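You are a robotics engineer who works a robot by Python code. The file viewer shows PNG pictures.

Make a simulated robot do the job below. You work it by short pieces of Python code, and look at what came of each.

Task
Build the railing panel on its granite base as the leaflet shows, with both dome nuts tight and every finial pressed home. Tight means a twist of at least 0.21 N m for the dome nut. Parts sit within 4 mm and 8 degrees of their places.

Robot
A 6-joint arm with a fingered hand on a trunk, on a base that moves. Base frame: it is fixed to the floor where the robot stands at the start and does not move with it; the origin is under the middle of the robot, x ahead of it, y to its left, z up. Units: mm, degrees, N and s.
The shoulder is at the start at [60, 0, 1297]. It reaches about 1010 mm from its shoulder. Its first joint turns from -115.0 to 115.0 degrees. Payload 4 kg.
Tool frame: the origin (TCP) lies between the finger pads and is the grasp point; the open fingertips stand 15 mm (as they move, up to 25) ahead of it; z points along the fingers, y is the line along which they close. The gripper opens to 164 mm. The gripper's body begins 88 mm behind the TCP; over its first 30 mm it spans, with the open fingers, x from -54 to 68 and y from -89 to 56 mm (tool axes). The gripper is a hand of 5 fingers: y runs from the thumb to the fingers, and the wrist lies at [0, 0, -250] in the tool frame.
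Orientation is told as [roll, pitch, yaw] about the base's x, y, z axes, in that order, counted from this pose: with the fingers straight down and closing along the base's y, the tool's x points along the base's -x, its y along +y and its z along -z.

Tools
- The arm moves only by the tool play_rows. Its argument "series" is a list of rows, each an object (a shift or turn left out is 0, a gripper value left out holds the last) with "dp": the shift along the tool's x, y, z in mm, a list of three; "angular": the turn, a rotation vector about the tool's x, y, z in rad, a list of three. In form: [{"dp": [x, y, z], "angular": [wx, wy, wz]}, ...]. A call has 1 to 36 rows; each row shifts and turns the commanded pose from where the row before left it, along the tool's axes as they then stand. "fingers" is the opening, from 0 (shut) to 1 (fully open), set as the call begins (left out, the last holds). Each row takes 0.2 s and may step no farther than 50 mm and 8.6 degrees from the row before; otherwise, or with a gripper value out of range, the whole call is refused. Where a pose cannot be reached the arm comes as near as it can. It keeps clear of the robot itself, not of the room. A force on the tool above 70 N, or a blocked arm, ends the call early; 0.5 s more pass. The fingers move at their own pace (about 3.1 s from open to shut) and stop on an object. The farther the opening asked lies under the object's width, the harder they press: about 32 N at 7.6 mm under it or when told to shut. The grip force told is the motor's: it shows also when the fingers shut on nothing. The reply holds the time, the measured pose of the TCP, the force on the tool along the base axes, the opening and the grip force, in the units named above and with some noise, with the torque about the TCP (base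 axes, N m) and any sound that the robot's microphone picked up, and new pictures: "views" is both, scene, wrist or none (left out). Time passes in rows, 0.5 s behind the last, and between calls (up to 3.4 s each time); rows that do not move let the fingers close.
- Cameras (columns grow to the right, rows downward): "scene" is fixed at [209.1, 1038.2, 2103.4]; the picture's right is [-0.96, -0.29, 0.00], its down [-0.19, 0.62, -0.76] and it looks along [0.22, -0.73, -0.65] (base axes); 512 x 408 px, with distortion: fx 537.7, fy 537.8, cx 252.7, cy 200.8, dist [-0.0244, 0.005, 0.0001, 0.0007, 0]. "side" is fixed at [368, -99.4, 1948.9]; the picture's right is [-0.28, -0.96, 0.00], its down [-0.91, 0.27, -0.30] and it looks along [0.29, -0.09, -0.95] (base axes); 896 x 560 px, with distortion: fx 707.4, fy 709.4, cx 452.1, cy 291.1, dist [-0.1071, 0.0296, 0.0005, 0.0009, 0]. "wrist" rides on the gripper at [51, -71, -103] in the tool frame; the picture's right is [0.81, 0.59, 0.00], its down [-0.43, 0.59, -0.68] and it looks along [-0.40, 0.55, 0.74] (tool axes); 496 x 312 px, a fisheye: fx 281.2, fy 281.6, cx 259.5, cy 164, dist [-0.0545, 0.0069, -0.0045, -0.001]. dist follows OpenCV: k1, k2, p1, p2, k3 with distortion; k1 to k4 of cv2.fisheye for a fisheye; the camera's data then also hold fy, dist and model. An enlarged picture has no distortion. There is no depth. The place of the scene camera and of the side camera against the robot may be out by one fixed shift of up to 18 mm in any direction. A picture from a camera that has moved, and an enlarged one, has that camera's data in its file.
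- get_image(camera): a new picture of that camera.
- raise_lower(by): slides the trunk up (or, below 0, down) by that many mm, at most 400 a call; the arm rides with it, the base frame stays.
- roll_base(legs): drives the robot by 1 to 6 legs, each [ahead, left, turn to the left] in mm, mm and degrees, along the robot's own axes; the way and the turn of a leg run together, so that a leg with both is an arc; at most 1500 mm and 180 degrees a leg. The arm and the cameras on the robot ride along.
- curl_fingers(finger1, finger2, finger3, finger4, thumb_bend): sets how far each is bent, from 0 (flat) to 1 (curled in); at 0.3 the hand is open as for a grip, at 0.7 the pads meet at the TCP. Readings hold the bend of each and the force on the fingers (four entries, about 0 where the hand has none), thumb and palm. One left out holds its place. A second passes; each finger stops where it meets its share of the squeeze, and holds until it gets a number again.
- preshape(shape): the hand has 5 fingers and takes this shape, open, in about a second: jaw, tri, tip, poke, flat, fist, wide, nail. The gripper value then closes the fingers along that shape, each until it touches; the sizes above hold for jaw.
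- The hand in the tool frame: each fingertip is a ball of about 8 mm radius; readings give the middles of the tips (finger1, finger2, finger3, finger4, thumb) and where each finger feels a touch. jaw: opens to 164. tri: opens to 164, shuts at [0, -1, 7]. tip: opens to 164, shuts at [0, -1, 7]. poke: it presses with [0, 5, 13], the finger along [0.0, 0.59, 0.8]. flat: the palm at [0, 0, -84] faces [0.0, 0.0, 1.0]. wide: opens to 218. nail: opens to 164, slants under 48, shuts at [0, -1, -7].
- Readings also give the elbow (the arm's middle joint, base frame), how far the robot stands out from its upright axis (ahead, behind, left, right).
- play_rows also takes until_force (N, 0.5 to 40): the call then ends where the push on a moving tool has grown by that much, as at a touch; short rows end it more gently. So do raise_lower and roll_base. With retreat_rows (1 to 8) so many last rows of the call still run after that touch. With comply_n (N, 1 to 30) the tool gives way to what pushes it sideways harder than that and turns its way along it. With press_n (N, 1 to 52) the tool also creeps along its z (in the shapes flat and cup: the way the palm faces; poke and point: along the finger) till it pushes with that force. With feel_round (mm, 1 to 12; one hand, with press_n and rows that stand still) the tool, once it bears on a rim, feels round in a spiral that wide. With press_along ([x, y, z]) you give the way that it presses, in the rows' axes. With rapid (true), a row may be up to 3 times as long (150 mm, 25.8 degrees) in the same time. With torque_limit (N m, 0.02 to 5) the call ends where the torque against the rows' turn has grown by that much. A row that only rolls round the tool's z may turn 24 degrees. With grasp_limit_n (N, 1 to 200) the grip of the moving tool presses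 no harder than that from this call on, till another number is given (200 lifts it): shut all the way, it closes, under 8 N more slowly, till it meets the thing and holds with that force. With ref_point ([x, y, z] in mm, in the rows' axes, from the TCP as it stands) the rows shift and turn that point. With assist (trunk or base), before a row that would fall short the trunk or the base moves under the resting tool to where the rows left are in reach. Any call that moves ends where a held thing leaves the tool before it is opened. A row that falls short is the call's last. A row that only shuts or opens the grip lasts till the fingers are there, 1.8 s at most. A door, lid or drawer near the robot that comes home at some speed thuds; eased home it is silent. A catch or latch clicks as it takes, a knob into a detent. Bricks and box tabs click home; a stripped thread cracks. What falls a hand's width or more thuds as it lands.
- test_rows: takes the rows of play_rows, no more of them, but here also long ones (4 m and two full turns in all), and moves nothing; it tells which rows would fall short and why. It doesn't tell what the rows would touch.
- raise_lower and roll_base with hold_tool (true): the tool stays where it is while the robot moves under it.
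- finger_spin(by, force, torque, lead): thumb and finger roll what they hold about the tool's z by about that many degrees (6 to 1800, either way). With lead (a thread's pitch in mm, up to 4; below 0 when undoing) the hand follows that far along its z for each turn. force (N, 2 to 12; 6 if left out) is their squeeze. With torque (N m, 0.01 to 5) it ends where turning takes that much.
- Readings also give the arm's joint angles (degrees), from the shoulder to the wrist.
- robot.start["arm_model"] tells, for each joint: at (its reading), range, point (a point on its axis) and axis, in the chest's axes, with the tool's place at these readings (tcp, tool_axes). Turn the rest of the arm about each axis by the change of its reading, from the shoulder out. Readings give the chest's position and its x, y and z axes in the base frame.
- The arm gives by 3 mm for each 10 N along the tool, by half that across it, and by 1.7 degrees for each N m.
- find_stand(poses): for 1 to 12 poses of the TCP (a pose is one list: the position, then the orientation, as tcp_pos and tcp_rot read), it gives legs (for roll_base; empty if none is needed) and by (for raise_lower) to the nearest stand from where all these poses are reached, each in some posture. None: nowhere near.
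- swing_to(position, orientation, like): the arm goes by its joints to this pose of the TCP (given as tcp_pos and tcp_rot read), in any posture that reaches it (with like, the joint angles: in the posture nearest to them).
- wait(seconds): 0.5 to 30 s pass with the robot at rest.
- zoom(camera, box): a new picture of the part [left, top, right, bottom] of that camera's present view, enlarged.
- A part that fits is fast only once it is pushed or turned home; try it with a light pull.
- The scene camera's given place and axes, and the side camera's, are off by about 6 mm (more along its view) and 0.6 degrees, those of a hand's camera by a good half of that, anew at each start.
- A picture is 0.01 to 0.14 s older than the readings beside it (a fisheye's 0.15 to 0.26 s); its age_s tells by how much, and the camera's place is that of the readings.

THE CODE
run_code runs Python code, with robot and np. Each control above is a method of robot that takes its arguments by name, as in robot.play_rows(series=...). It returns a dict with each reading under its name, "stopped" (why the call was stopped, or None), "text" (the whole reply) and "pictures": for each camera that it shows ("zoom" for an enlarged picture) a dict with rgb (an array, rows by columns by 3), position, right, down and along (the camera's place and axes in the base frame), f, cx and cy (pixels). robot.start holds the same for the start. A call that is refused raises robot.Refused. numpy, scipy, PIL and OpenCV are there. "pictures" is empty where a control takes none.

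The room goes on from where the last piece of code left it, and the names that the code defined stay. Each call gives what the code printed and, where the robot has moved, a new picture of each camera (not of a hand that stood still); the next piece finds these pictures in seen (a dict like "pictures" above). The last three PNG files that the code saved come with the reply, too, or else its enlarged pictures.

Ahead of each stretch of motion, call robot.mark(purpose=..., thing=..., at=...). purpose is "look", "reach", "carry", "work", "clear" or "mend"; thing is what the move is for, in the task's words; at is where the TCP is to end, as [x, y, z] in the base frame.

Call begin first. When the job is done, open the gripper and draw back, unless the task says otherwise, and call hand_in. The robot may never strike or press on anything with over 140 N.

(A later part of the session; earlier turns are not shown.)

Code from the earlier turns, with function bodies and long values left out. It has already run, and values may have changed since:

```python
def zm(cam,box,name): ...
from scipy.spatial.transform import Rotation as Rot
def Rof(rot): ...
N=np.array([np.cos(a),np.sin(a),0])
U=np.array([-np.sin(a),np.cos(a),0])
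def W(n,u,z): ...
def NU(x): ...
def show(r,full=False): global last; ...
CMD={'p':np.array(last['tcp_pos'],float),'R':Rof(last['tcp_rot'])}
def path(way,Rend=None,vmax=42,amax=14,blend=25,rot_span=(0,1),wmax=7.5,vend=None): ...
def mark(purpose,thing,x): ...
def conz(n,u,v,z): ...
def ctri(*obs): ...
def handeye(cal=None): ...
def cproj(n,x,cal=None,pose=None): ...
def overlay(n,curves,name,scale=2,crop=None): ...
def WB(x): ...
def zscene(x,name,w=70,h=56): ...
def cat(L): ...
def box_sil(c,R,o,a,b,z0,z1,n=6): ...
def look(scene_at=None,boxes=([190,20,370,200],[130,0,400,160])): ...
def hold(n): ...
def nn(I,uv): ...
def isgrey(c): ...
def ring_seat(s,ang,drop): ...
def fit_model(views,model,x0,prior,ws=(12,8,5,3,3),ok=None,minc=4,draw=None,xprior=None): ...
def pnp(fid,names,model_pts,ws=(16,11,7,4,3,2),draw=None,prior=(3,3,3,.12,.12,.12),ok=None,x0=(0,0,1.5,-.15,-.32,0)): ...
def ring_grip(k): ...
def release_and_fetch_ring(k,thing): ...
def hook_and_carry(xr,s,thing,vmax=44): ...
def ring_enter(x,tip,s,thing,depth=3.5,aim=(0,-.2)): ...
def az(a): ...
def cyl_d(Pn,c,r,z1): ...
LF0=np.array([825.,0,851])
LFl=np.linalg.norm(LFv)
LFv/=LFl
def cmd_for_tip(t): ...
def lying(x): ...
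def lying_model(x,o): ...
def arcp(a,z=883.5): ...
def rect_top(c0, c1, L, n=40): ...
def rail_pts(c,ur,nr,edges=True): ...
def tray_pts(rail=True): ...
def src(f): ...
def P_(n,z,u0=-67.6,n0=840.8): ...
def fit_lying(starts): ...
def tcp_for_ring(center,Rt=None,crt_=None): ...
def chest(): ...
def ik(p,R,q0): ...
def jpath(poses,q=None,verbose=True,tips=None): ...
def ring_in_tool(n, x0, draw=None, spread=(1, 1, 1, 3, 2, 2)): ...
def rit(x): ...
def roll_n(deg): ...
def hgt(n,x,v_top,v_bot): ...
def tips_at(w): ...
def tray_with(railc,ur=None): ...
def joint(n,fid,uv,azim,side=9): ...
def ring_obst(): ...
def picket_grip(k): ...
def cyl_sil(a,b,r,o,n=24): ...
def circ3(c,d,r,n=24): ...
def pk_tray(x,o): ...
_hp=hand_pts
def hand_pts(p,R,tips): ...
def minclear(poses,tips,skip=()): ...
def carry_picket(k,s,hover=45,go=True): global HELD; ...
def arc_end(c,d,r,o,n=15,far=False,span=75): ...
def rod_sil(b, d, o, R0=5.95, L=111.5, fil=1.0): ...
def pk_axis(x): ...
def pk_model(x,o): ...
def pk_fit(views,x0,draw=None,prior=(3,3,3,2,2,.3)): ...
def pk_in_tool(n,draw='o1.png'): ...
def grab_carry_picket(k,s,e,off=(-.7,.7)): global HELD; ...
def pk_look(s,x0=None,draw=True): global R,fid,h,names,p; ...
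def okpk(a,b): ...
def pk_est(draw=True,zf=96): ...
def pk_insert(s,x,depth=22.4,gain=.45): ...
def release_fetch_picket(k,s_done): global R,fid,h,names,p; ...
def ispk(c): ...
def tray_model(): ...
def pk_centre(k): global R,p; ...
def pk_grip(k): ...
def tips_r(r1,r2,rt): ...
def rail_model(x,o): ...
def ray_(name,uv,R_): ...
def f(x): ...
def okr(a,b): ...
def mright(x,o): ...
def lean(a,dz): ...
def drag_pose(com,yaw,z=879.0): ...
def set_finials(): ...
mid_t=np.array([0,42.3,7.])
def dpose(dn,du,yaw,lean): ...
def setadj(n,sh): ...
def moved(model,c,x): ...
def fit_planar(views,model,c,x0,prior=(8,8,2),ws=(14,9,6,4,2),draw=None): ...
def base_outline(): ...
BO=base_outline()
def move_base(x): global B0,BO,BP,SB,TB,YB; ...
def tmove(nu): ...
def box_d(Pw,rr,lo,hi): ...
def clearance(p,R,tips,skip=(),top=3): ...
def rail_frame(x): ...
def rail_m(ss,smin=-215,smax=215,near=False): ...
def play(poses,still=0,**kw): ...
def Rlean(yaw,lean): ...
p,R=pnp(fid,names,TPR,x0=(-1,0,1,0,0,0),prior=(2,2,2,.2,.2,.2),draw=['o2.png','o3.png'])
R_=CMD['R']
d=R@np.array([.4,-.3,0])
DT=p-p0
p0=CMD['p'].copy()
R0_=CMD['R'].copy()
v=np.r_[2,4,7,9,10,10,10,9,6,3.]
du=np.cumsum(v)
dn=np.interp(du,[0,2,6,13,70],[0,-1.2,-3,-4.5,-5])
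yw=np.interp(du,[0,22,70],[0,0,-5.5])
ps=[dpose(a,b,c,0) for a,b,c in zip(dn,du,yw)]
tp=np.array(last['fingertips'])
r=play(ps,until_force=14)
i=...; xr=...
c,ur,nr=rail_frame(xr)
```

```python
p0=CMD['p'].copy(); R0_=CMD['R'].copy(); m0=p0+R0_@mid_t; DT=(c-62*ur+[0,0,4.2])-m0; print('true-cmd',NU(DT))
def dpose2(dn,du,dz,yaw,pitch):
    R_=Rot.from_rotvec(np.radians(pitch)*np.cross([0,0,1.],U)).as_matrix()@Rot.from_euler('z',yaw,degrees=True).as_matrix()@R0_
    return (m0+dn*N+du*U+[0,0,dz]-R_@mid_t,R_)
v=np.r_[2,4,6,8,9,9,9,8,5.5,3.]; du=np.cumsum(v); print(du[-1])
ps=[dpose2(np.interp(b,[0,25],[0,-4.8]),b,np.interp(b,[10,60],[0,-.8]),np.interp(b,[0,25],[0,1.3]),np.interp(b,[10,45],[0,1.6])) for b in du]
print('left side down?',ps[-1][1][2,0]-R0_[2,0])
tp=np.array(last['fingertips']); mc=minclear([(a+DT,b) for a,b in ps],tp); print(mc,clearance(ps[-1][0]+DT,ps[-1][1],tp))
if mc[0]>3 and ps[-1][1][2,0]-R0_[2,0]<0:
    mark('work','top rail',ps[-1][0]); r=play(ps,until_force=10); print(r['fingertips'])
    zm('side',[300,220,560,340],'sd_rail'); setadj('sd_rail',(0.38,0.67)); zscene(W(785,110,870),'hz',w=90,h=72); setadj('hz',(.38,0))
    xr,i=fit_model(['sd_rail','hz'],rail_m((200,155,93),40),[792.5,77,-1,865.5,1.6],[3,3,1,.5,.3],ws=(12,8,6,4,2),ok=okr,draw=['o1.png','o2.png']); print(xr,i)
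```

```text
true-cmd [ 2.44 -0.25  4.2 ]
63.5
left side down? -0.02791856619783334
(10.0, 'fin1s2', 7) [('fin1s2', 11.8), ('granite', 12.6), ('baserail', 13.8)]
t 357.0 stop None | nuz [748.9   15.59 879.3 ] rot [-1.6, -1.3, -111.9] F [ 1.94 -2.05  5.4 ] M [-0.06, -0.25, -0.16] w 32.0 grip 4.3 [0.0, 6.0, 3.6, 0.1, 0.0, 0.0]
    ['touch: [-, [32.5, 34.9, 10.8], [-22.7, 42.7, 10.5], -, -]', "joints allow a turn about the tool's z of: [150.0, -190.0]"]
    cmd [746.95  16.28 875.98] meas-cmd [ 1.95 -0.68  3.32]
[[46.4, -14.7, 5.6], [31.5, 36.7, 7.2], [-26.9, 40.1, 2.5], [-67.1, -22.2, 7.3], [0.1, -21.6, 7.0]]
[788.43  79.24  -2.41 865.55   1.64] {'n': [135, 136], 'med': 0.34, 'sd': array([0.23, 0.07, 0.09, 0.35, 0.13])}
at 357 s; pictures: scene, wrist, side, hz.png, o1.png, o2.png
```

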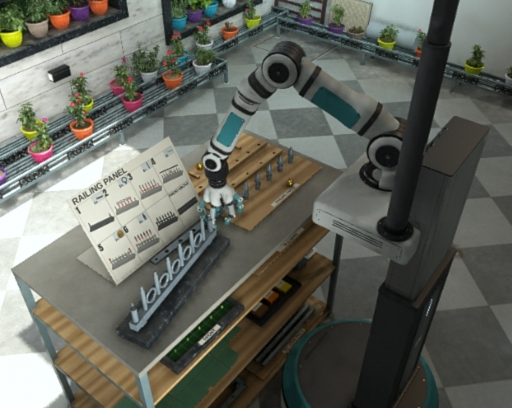

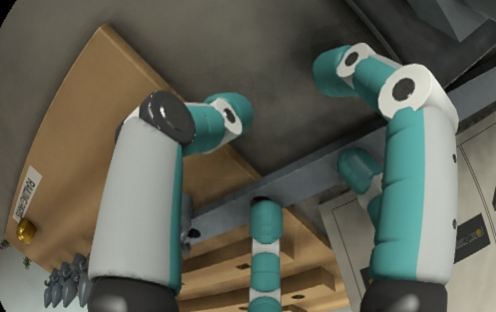

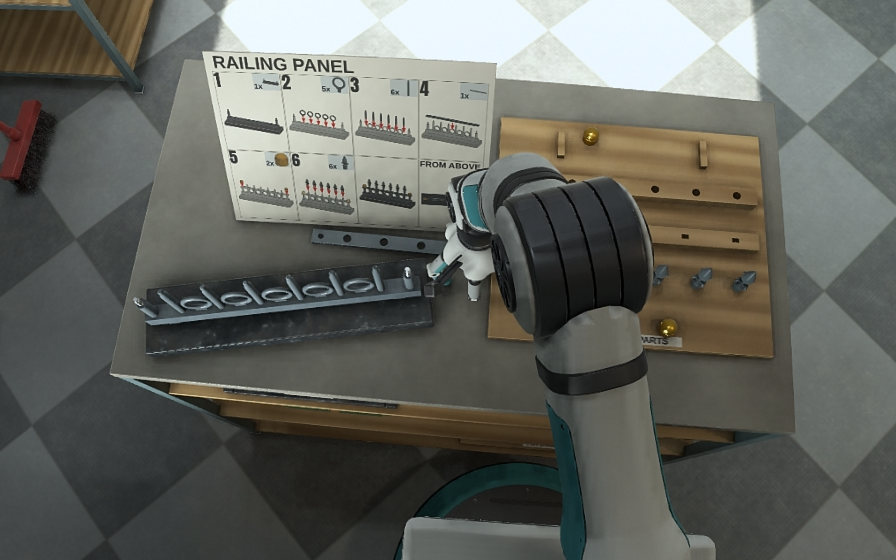

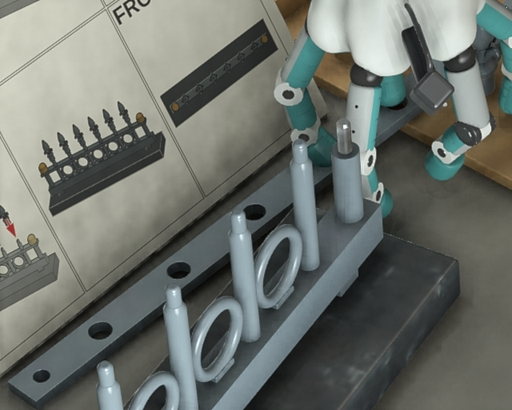

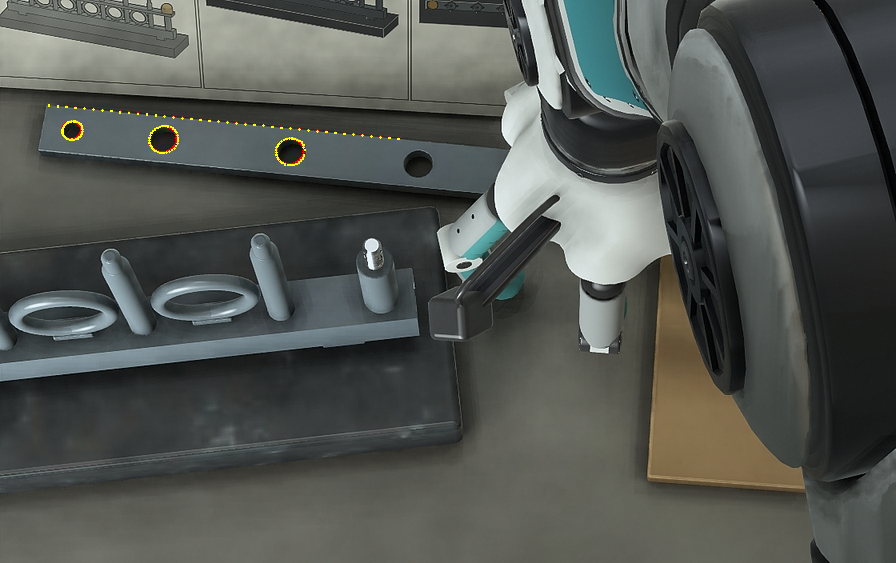

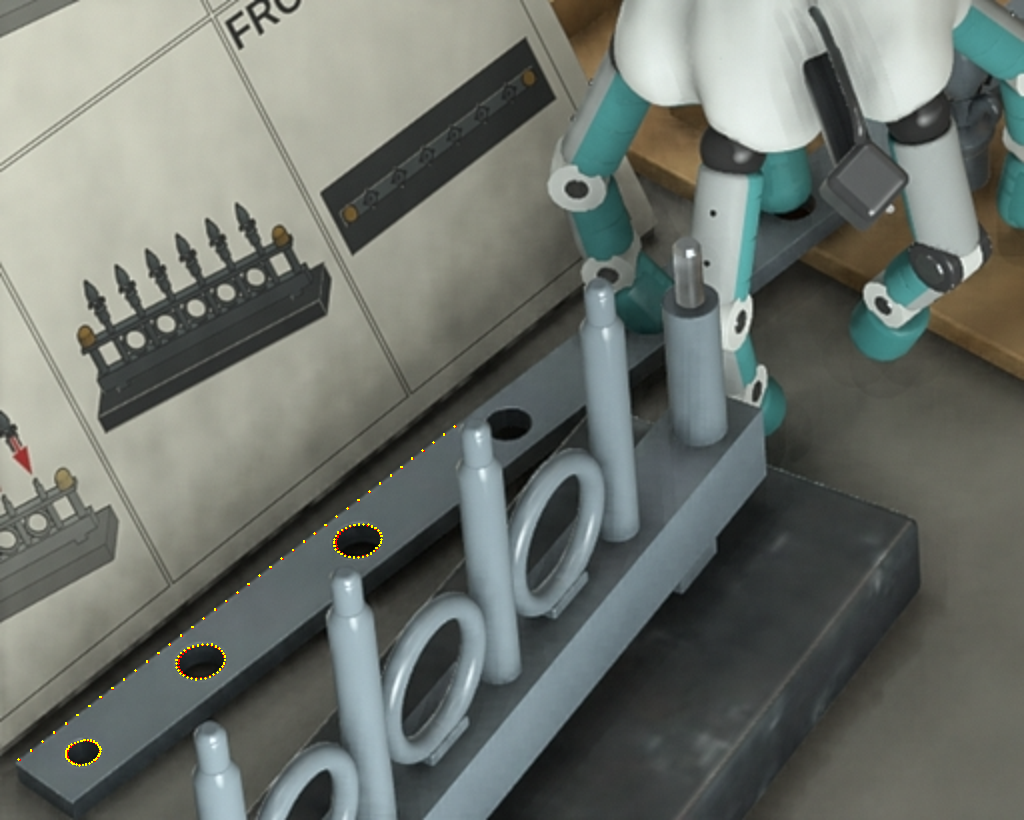

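```python
XR=xr.copy(); RAILC,URC,NRC=rail_frame(XR)
Rg=np.array([URC,NRC,np.cross(URC,NRC)]).T; print(Rg.round(2),np.linalg.det(Rg))
gR=RAILC+2.6*NRC; gR[2]=867.6
OFF=W(1.5,.3,-1)
p0=CMD['p'].copy(); tp=np.array(last['fingertips'])
mark('reach','top rail',gR)
top=gR+OFF+[0,0,72]-12*U
ps=path([p0+[0,0,55],top],Rg,vmax=26,amax=8,blend=30,rot_span=(.3,1)); mc=minclear(ps,tp); print(len(ps),mc)
def tips_r(r1,r2,rt,r4=None):
    r4=r1 if r4 is None else r4; z=lambda r:np.interp(r,[90,103,118],[6.5,0,-10.5])
    return [[r1*.951,-r1*.309,z(r1)],[.588*r2,.809*r2,6.5],[-.588*r2,.809*r2,6.5],[-r4*.951,-r4*.309,z(r4)],[0,-rt,6.5]]
for dz in (72,50,28,0):
    print(dz,[clearance(gR+[0,0,dz]-12*U*(dz==72),Rg,tips_r(r1,r2,27.5),top=1)[0] for r1,r2 in ((50,52),(70,35),(90,27.5),(105,27.5),(118,27.5))])
print(clearance(gR,Rg,tips_r(118,27.5,27.5),top=5))
```

```text
[[ 0.39  0.92 -0.01]
 [ 0.92 -0.39 -0.03]
 [-0.03  0.   -1.  ]] 0.9999999999999998
8 (12.3, 'granite', 0)
72 [('leaflet', 20.2), ('leaflet', 31.6), ('fin1a', 31.9), ('fin1c', 24.1), ('fin1d', 20.3)]
50 [('leaflet', 9.1), ('set-155', 14.1), ('set-155', 14.1), ('set-155', 14.1), ('set-155', 14.1)]
28 [('leaflet', -1.9), ('postR', 2.5), ('postR', 2.5), ('postR', 2.5), ('postR', 2.5)]
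0 [('leaflet', -12.5), ('leaflet', -4.5), ('postR', -0.8), ('postR', -0.8), ('postR', -0.8)]
[('postR', -0.8), ('leaflet', 0.3), ('granite', 3.8), ('baserail', 11.5), ('set-155', 11.6)]
at 357 s; pictures: none, as the robot has not moved
```

```python
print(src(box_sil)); print(LF0,LFv,LFl)
pt=CMD['p']+DT*np.array([1,1,.8]); Rt=Rof(last['tcp_rot']); print(NU(pt),NU(np.array(last['tcp_pos'])))
pt=np.array(last['tcp_pos'])
hp,hR=handeye(); print(hp,hR)
cw=pt+Rt@hp
zscene(cw+[0,0,8],'camS',w=26,h=21); setadj('camS',(.38,0))
zm('side',[405,270,455,310],'camD'); setadj('camD',(.38,.67))
def box_edges(c,Rb,hs):
    E=[]
    for ax in range(3):
        o=[i for i in range(3) if i!=ax]
        for a in (-1,1):
            for b in (-1,1):
                for t in np.linspace(-1,1,25):
                    v=np.zeros(3); v[ax]=t; v[o[0]]=a; v[o[1]]=b; E.append(c+Rb@(v*hs))
    return np.array(E)
E=box_edges(cw+Rt@hR@np.array([0,0,-11]),Rt@hR,np.array([11,11,11]))
for n,o in (('camS','o1.png'),('camD','o2.png')): overlay(n,[cproj(n,E)[0],cproj(n,cw[None])[0]],o,scale=1)
```

```text
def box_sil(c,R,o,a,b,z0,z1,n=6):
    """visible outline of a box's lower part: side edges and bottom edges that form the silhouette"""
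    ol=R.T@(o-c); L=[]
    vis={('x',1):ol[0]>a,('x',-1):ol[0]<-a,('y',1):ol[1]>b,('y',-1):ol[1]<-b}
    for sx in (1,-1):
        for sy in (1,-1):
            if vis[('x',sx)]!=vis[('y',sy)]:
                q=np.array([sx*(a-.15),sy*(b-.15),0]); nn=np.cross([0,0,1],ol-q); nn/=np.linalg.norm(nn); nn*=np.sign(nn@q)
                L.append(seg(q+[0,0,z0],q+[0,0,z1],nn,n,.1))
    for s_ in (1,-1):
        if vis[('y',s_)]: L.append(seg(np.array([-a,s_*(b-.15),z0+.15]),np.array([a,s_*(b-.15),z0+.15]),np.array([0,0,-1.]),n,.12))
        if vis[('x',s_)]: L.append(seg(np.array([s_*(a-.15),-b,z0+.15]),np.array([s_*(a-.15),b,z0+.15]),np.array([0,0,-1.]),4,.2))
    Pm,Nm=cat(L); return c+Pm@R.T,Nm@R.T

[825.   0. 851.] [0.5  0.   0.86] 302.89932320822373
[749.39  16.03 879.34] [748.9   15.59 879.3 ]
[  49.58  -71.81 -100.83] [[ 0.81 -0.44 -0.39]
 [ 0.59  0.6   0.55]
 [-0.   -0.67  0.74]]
at 357 s; pictures: camD.png, o1.png, o2.png
```

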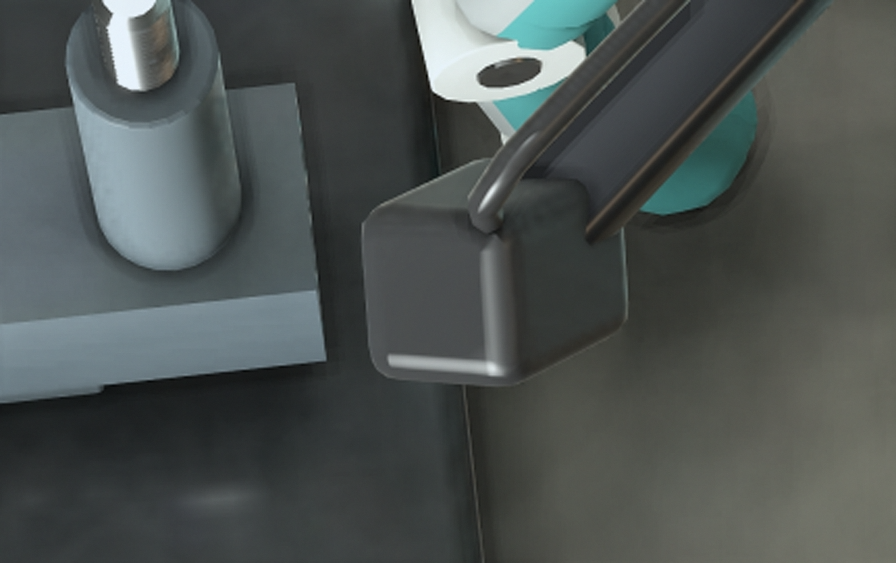

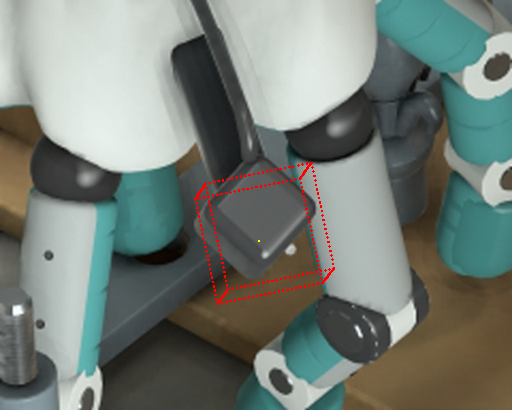

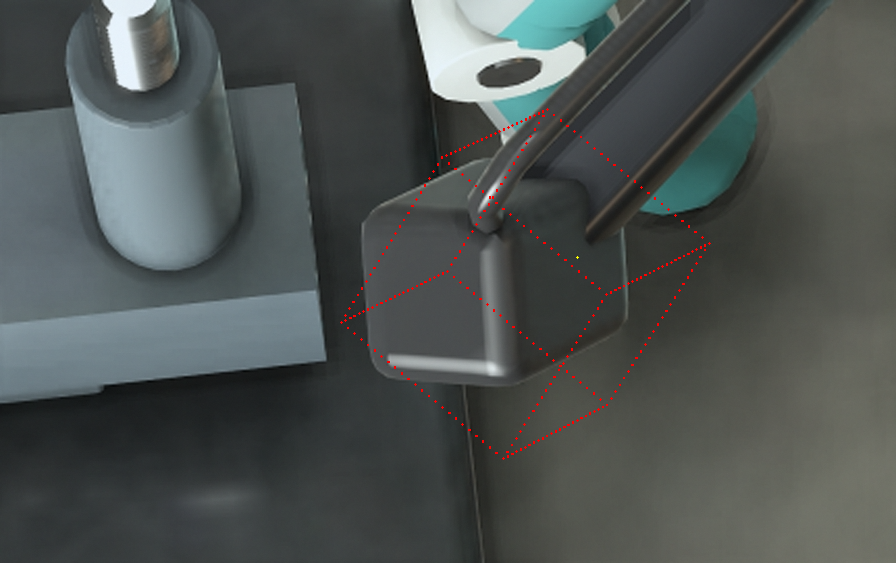

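```python
_hp0=_hp
def _hp(p,R,tips):
    P,r_=_hp0(p,R,tips); k=len(P)-4; P[k]=p+R@np.array([55,-79.5,-111.]); r_=r_.astype(float); r_[k]=13.5
    br=[np.array([55,-79.5,-111.])+t*(np.array([24,-34,-150.])-np.array([55,-79.5,-111.])) for t in np.linspace(.2,1,6)]
    return np.vstack([P,[p+R@q for q in br]]),np.r_[r_,[8]*6]
gR=RAILC+2.0*NRC; gR[2]=867.6
print(clearance(gR,Rg,tips_r(118,26.5,26.5),top=6))
top=gR+OFF+[0,0,76]
ps=path([p0+[0,0,55],top],Rg,vmax=26,amax=8,blend=30,rot_span=(.3,1)); mc=minclear(ps,tp); print(len(ps),mc)
r=play(ps)
ps=[(top+[0,0,-z],Rg) for z in (2,6,13,21,29,36,42,46,48)]
print(minclear(ps,tips_r(118,26.5,26.5)))
r=play(ps,still=1,fingers=0.226); print(r['fingertips'],r['bend'])
fid,names,h=look(W(775,110,890),boxes=([220,70,350,200],[130,0,400,160]))
zm('side',[380,230,500,305],'camD'); setadj('camD',(.38,.67))
```

```text
[('leaflet', 1.5), ('postR', 3.2), ('granite', 3.2), ('set-155', 6.7), ('baserail', 11.5), ('fin1s1', 13.2)]
8 (12.6, 'granite', 0)
t 358.1 stop stopped in row 4: the held thing left the tool; the commanded pose is now the measured one | nuz [747.45  16.33 890.9 ] rot [-2.0, -1.4, -111.4] F [ 0.44 -0.05 -0.7 ] M [-0.04, 0.0, 0.0] w 32.0 grip 0.0 [0.0, 0.0, 0.1, 0.1, 0.0, 0.0]
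    ["joints allow a turn about the tool's z of: [150.0, -190.0]", 'stopped in row 4: the held thing left the tool; the commanded pose is now the measured one']
    cmd [747.45  16.33 890.9 ] meas-cmd [0. 0. 0.]
(7.5, 'set-155', 7)
Traceback (most recent call last):
  File "code196", line 13, in <module>
    r=play(ps,still=1,fingers=0.226); print(r['fingertips'],r['bend'])
  File "code189", line 4, in play
    r=robot.play_rows(series=rows,**kw)
Refused: row 1 steps farther than a row can; nothing moved
at 358 s; pictures: scene, wrist, side
```

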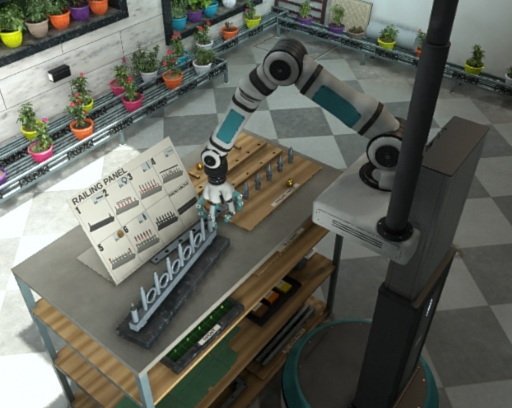

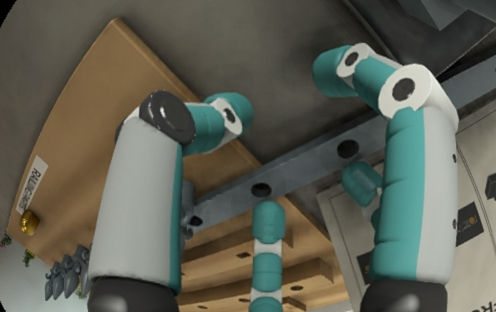

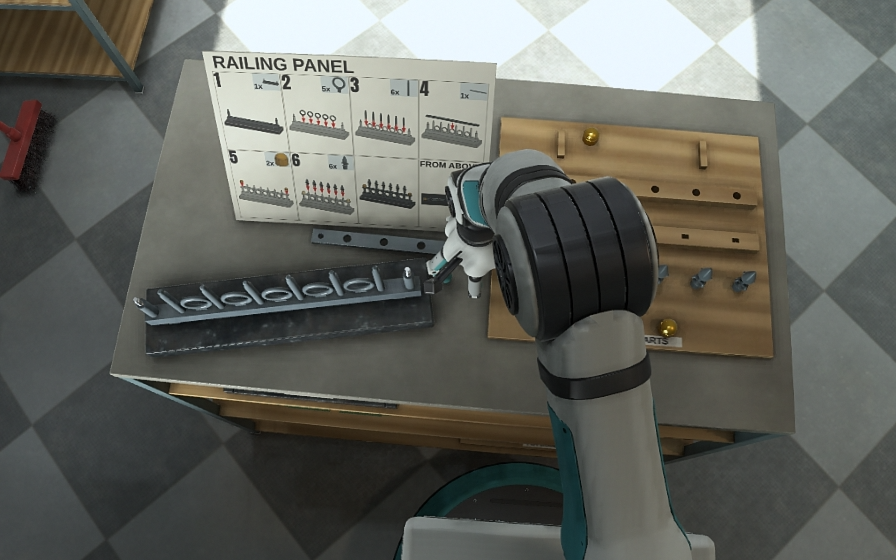

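```python
_play=play
class Halt(Exception): pass
def play(poses,still=0,**kw):
    r=_play(poses,still,**kw)
    if r['stopped'] and not (('until_force' in kw or 'torque_limit' in kw or 'feel_round' in kw) and 'left the tool' not in r['stopped']): raise Halt(r['stopped'])
    return r
tp=np.array(last['fingertips']); p0=CMD['p'].copy()
top=gR+W(.5,0,-1)+[0,0,76]
ps=path([p0+[0,0,40],top],Rg,vmax=26,amax=8,blend=30,rot_span=(.3,1)); mc=minclear(ps,tp); print(len(ps),mc); assert mc[0]>4
r=play(ps)
ps=[(top+[0,0,-z],Rg) for z in (2,6,13,21,28,34,39,42,44)]
print(minclear(ps,tips_r(118,26.5,26.5)))
r=play(ps,still=1,fingers=0.226); print(r['fingertips'],r['bend'])
fid,names,h=look(W(775,110,890),boxes=([220,70,350,200],[130,0,400,160]))
zm('side',[380,230,500,305],'camD'); setadj('camD',(.38,.67))
```

```text
8 (14.6, 'fin1s2', 0)
t 359.9 stop None | nuz [791.03  78.86 942.  ] rot [0.0, -1.6, -113.1] F [0.42 0.59 0.1 ] M [-0.01, 0.03, -0.03] w 32.0 grip 0.1 [0.0, 0.1, 0.1, 0.0, 0.1, 0.0]
    ["joints allow a turn about the tool's z of: [140.0, -200.0]"]
    cmd [790.93  79.15 942.6 ] meas-cmd [ 0.1  -0.29 -0.6 ]
(7.1, 'set-155', 8)
t 362.2 stop None | nuz [791.92  79.62 898.6 ] rot [0.0, -1.5, -113.1] F [ 0.18 -0.47  0.1 ] M [-0.03, 0.01, 0.01] w 36.6 grip 0.1 [0.0, 0.1, 0.1, 0.0, 0.0, 0.0]
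    ["joints allow a turn about the tool's z of: [140.0, -200.0]"]
    cmd [790.93  79.15 898.6 ] meas-cmd [0.99 0.47 0.  ]
[[110.8, -36.3, -9.4], [14.3, 20.9, 6.0], [-16.6, 20.5, 5.6], [-110.4, -35.6, -8.2], [-0.1, -25.7, 6.6]] [0.0, 0.61, 0.61, 0.01, 0.61]
at 362 s; pictures: scene, wrist, side, w103_1.png, h103.png, camD.png
```

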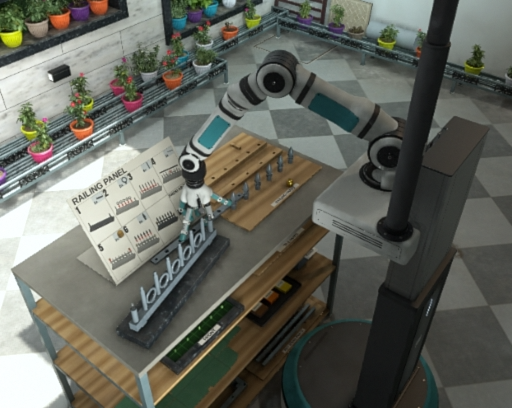

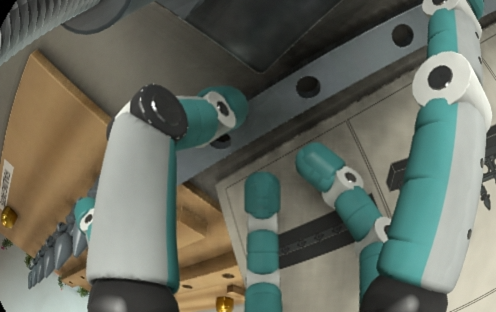

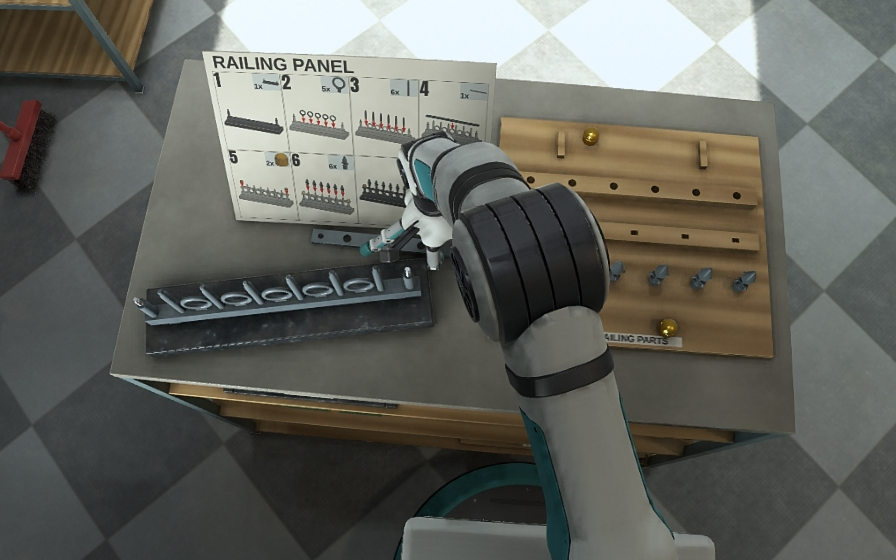

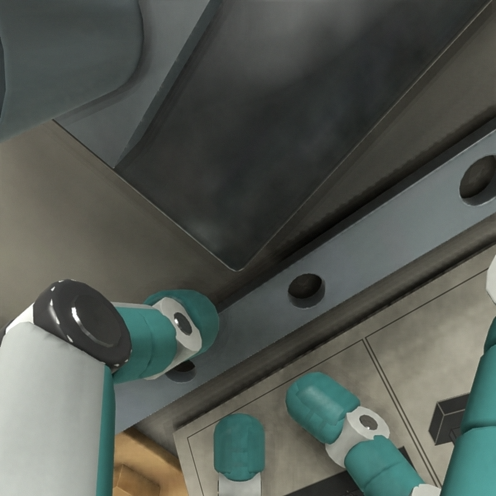

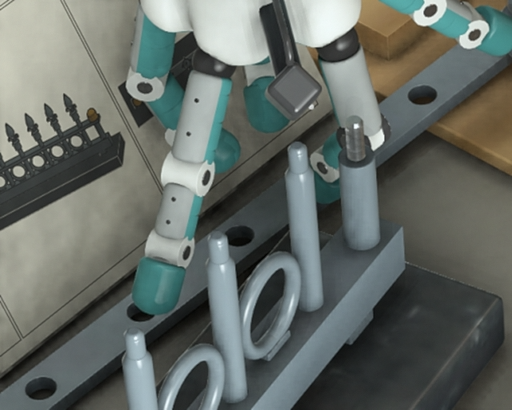

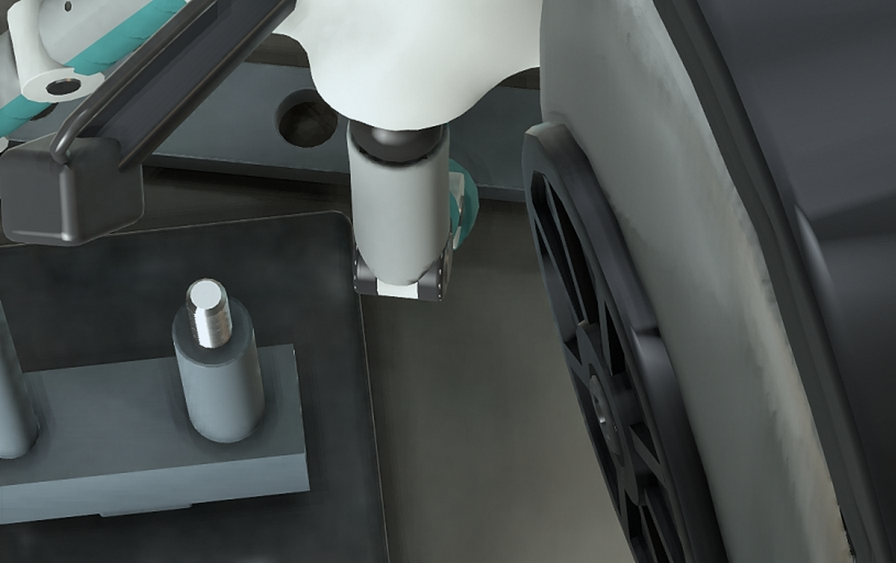

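```python
RM=rail_m((155,93,31,-31,-93),-120,160)(XR,None)
p,R=pnp(fid,names,cat([RM,BO]),x0=(-1,0,1,0,0,0),prior=(2,2,2,.2,.2,.2),draw=['o1.png','o2.png'])
print('tool',NU(p),'rail in tool',R.T@(RAILC-p),np.degrees(R.T@URC),np.degrees(R.T@NRC))
x2,i=fit_model(names,rail_m((93,31,-31),-120,160),XR,[2,2,.3,1,.2],ws=(6,4,2),ok=okr); print(x2,i)
setadj(h,(.38,0)); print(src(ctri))
cc=p+R@np.array([55,-79.5,-111.]); print('cam centre',NU(cc),WB(cc),cproj('camD',cc)[0],cproj(h,cc)[0])
print(clearance(p+[0,0,-31],R,last['fingertips'],top=6))
```

```text
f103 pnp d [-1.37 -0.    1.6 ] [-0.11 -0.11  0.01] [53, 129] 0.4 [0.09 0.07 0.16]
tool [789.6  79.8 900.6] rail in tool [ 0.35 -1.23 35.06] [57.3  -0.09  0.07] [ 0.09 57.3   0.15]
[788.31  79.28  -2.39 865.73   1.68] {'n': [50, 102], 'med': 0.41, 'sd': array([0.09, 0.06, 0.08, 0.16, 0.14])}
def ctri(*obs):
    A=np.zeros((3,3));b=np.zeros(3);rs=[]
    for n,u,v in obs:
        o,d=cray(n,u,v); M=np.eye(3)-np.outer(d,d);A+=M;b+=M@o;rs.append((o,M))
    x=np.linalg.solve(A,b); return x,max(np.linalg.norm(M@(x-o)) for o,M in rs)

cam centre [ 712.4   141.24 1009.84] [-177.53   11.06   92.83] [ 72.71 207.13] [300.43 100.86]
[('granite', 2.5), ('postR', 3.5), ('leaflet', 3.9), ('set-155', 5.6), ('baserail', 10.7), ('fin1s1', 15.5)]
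at 362 s; pictures: o1.png, o2.png
```

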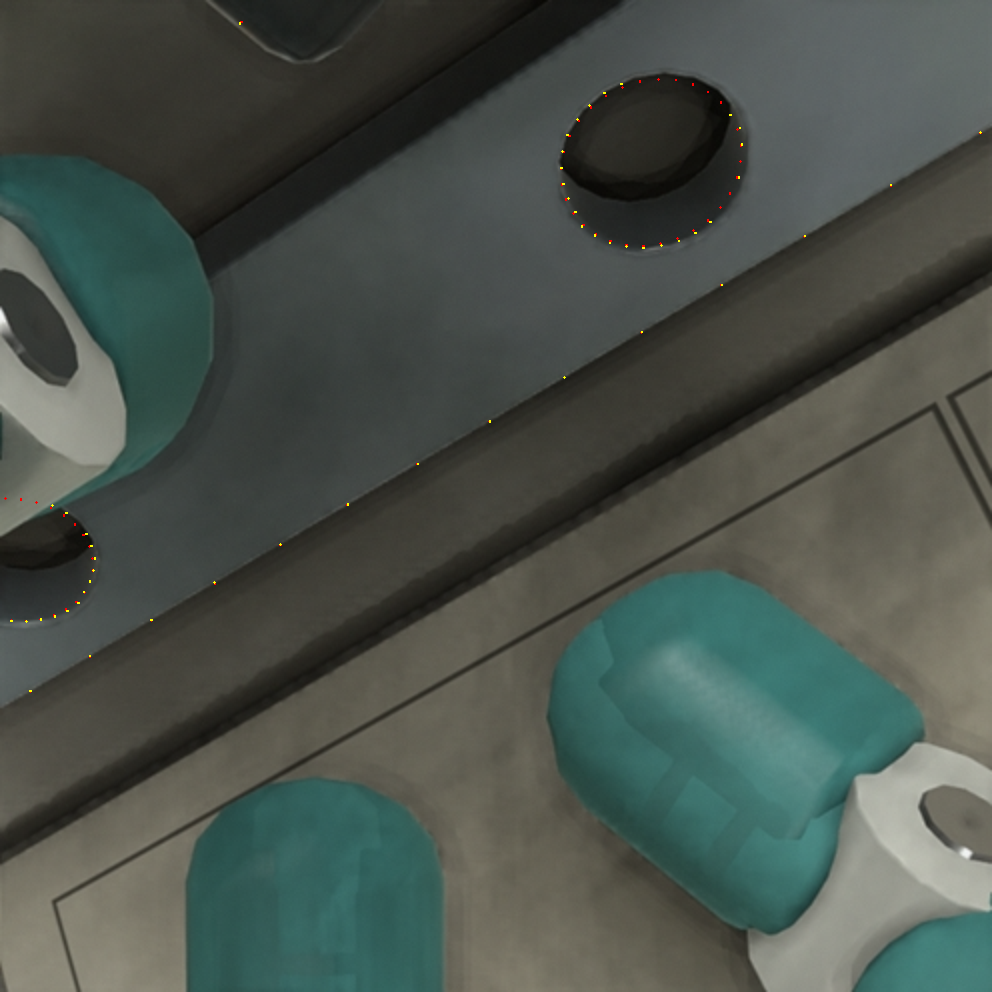

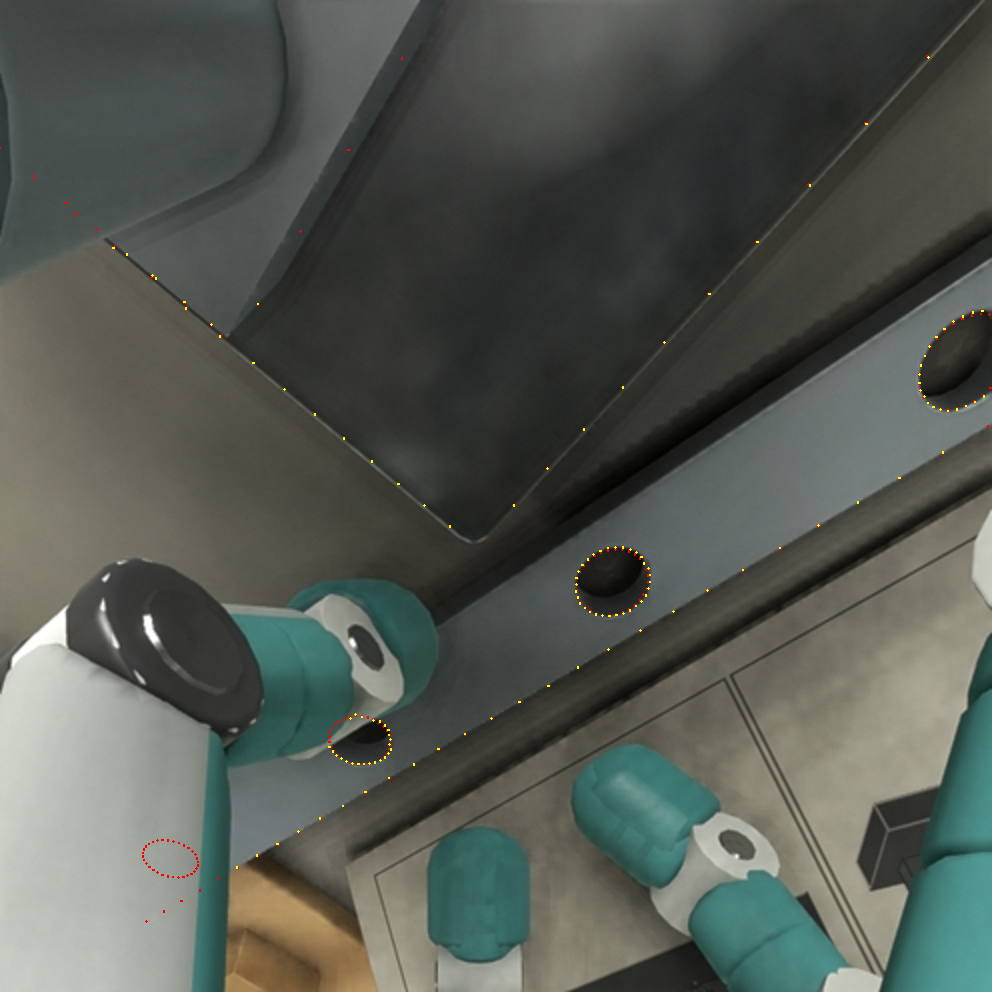

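```python
p0=CMD['p'].copy(); d=R@np.array([.6,.6,0]); d[2]=0; off=np.array(last['tcp_pos'])-p0
r=play([(p0+d+[0,0,-z],Rg) for z in (3,8,13,18,23,27.5,31,33.2)],until_force=3.5); print(r['fingertips'],r.get('touch'))
if r['stopped']: CMD['p']=np.array(r['tcp_pos'])-off
fid,names,h=look(W(785,90,875),boxes=([220,90,350,220],[130,0,400,160]))
p,R=pnp(fid,names,cat([RM,BO]),x0=(-1,0,1,0,0,0),prior=(2,2,2,.2,.2,.2),draw=['o1.png','o2.png'])
print('tool',NU(p),'rail in tool',R.T@(RAILC-p),np.degrees(R.T@URC),np.degrees(R.T@NRC))
```

```text
t 364.5 stop stopped in row 8: the force on the tool changed by as much as was asked; the commanded pose now lies on the row's line, as far along as the tool got | nuz [791.49  79.35 868.2 ] rot [0.1, -1.5, -113.1] F [-1.8  -1.75  0.3 ] M [0.02, -0.04, -0.02] w 36.8 grip 0.0 [0.0, 1.3, 0.0, 0.0, 0.0, 0.0]
    ['touch: [-, [25.7, 42.9, -4.4], -, -, -]', "joints allow a turn about the tool's z of: [140.0, -200.0]", "stopped in row 8: the force on the tool changed by as much as was asked; the commanded pose now lies on the row's line, as far along as the tool got"]
    cmd [791.49  79.35 868.2 ] meas-cmd [0. 0. 0.]
[[110.8, -36.3, -9.4], [16.4, 21.6, 7.4], [-16.6, 20.5, 5.6], [-110.5, -36.8, -9.6], [-0.1, -25.7, 6.6]] [None, [25.7, 42.9, -4.4], None, None, None]
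f104 pnp d [ 0.36 -0.19  0.38] [-0.26 -0.12 -0.15] [43, 97] 0.44 [0.06 0.08 0.14]
tool [791.27  79.71 868.65] rail in tool [-0.51 -2.83  3.11] [57.3  -0.22 -0.05] [ 0.22 57.29  0.25]
at 365 s; pictures: scene, wrist, side, h104.png, o1.png, o2.png
```

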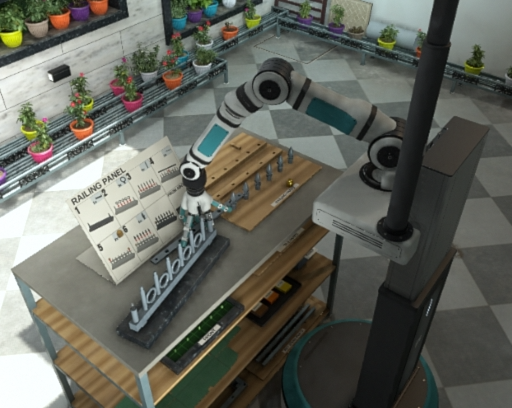

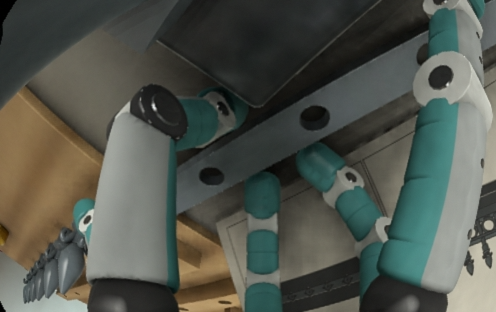

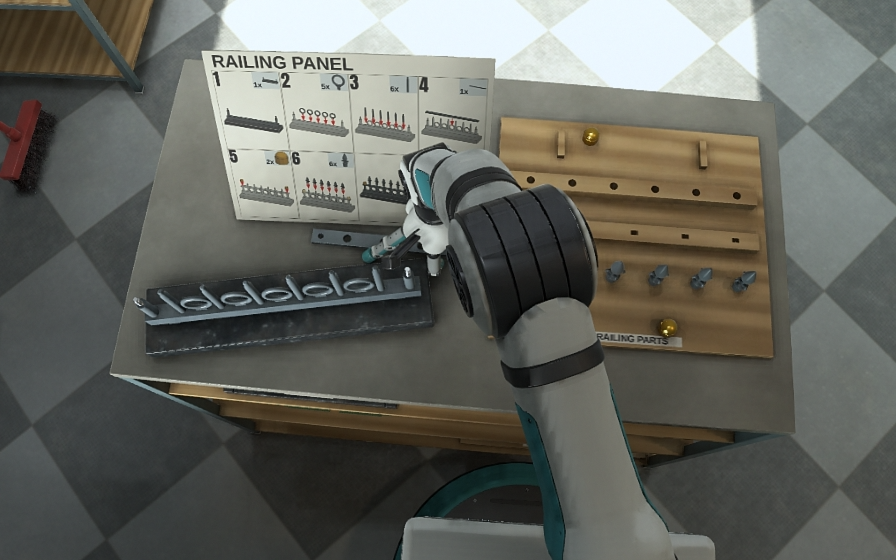

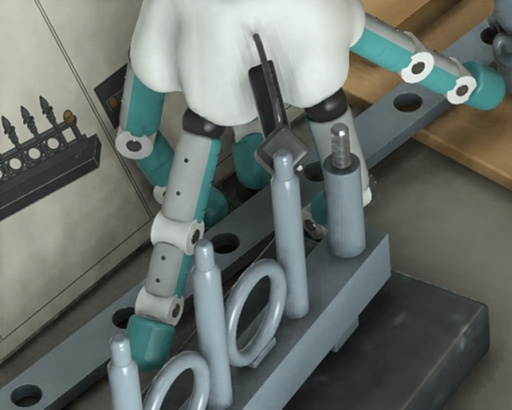

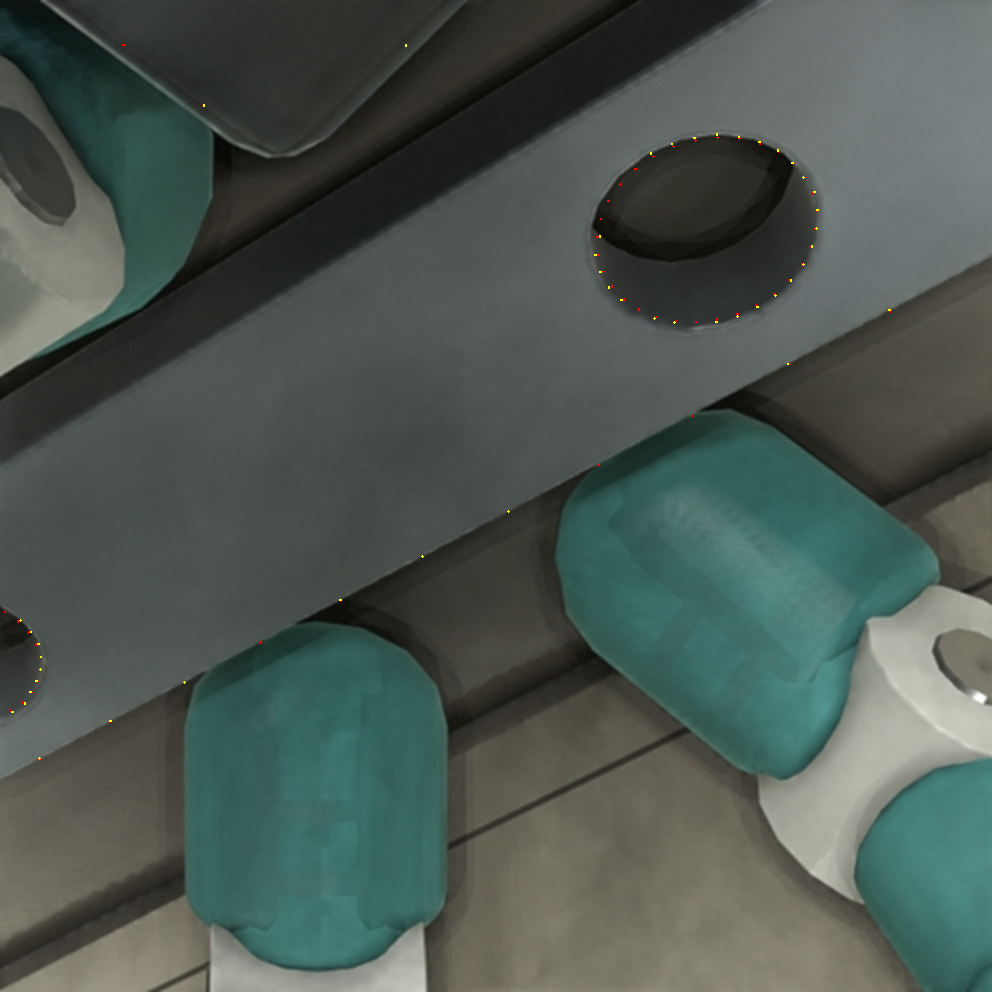

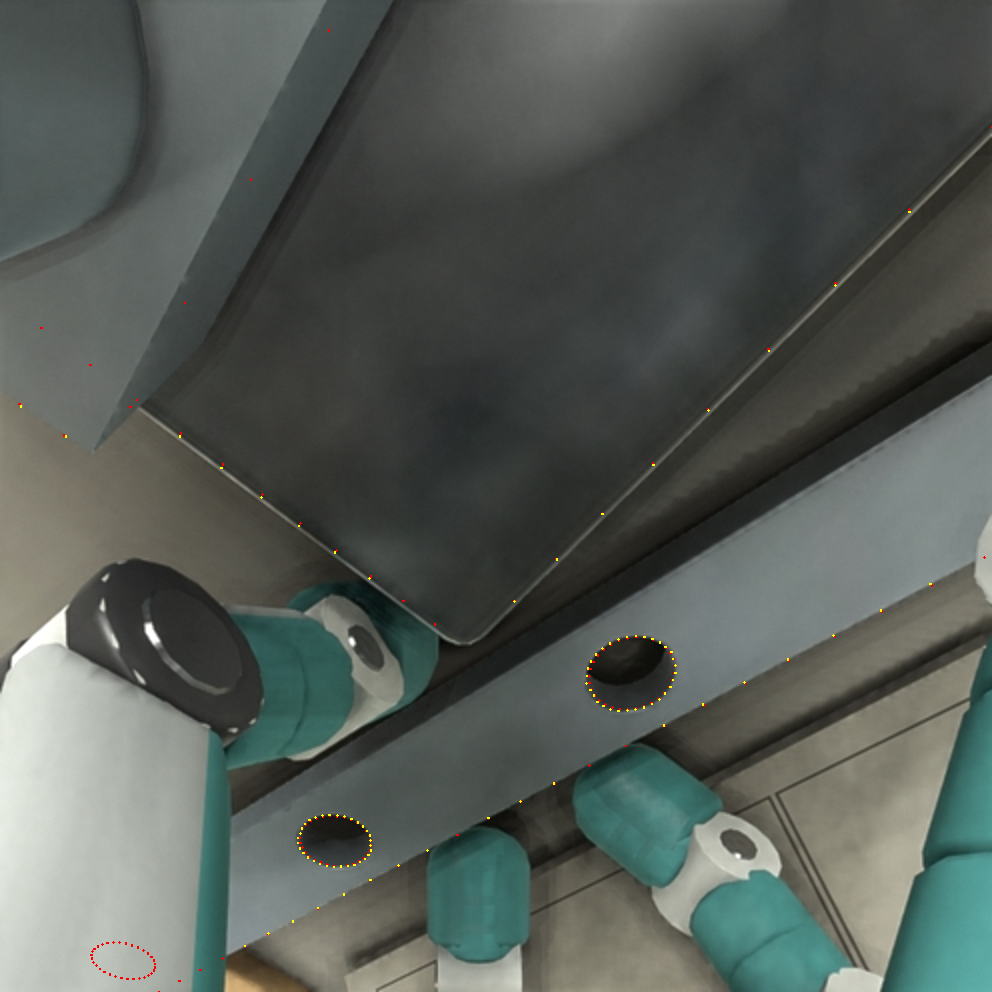

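```python
r=play([(CMD['p']-1.2*NRC+[0,0,-1.0],Rg)])
r=play(hold(1),fingers=0.0,grasp_limit_n=200); print(r['fingertips'],r['bend'])
fid,names,h=look(None,boxes=([220,90,350,220],[130,0,400,160]))
p,R=pnp(fid,names,cat([RM,BO]),x0=(0,0,0,0,0,0),prior=(2,2,2,.2,.2,.2),draw=['o1.png','o2.png'])
print('tool',NU(p),'rail in tool',R.T@(RAILC-p),np.degrees(R.T@URC),np.degrees(R.T@NRC))
```

```text
t 365.2 stop None | nuz [790.73  80.24 866.4 ] rot [0.1, -1.5, -113.1] F [-0.39 -0.68  1.5 ] M [-0.02, -0.04, 0.03] w 36.7 grip 0.0 [0.1, 1.8, 0.0, 0.1, 0.0, 0.0]
    ['touch: [-, [26.4, 43.5, -3.5], -, -, -]', "joints allow a turn about the tool's z of: [140.0, -200.0]"]
    cmd [789.3   78.93 867.2 ] meas-cmd [ 1.43  1.31 -0.8 ]
t 367.5 stop None | nuz [791.37  79.95 865.9 ] rot [0.0, -1.7, -113.0] F [-0.04  0.09 -1.7 ] M [-0.03, 0.0, 0.03] w 23.5 grip 31.6 [0.0, 16.0, 16.3, 0.4, 31.7, 0.1]
    ['mean force: [-0.4, 0.6, -0.01]', 'touch: [-, [7.5, 9.8, 5.3], [-7.1, 9.5, 4.9], [-96.8, -31.0, 9.3], [0.0, -13.3, 6.1]]', "joints allow a turn about the tool's z of: [140.0, -200.0]"]
    cmd [789.3   78.93 867.2 ] meas-cmd [ 2.07  1.02 -1.3 ]
[[100.0, -33.9, -0.2], [6.9, 14.5, 4.7], [-7.9, 15.0, 5.9], [-96.8, -31.6, 1.6], [0.3, -17.9, 5.5]] [0.17, 0.67, 0.67, 0.19, 0.64]
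f105 pnp d [-0.17 -0.31 -0.14] [ 0.04  0.26 -0.07] [42, 97] 0.47 [0.06 0.08 0.13]
tool [790.35  80.66 866.59] rail in tool [-1.47 -1.85  1.1 ] [57.3  -0.11 -0.09] [ 0.11 57.29 -0.31]
at 367 s; pictures: scene, wrist, side, w105_1.png, o1.png, o2.png
```

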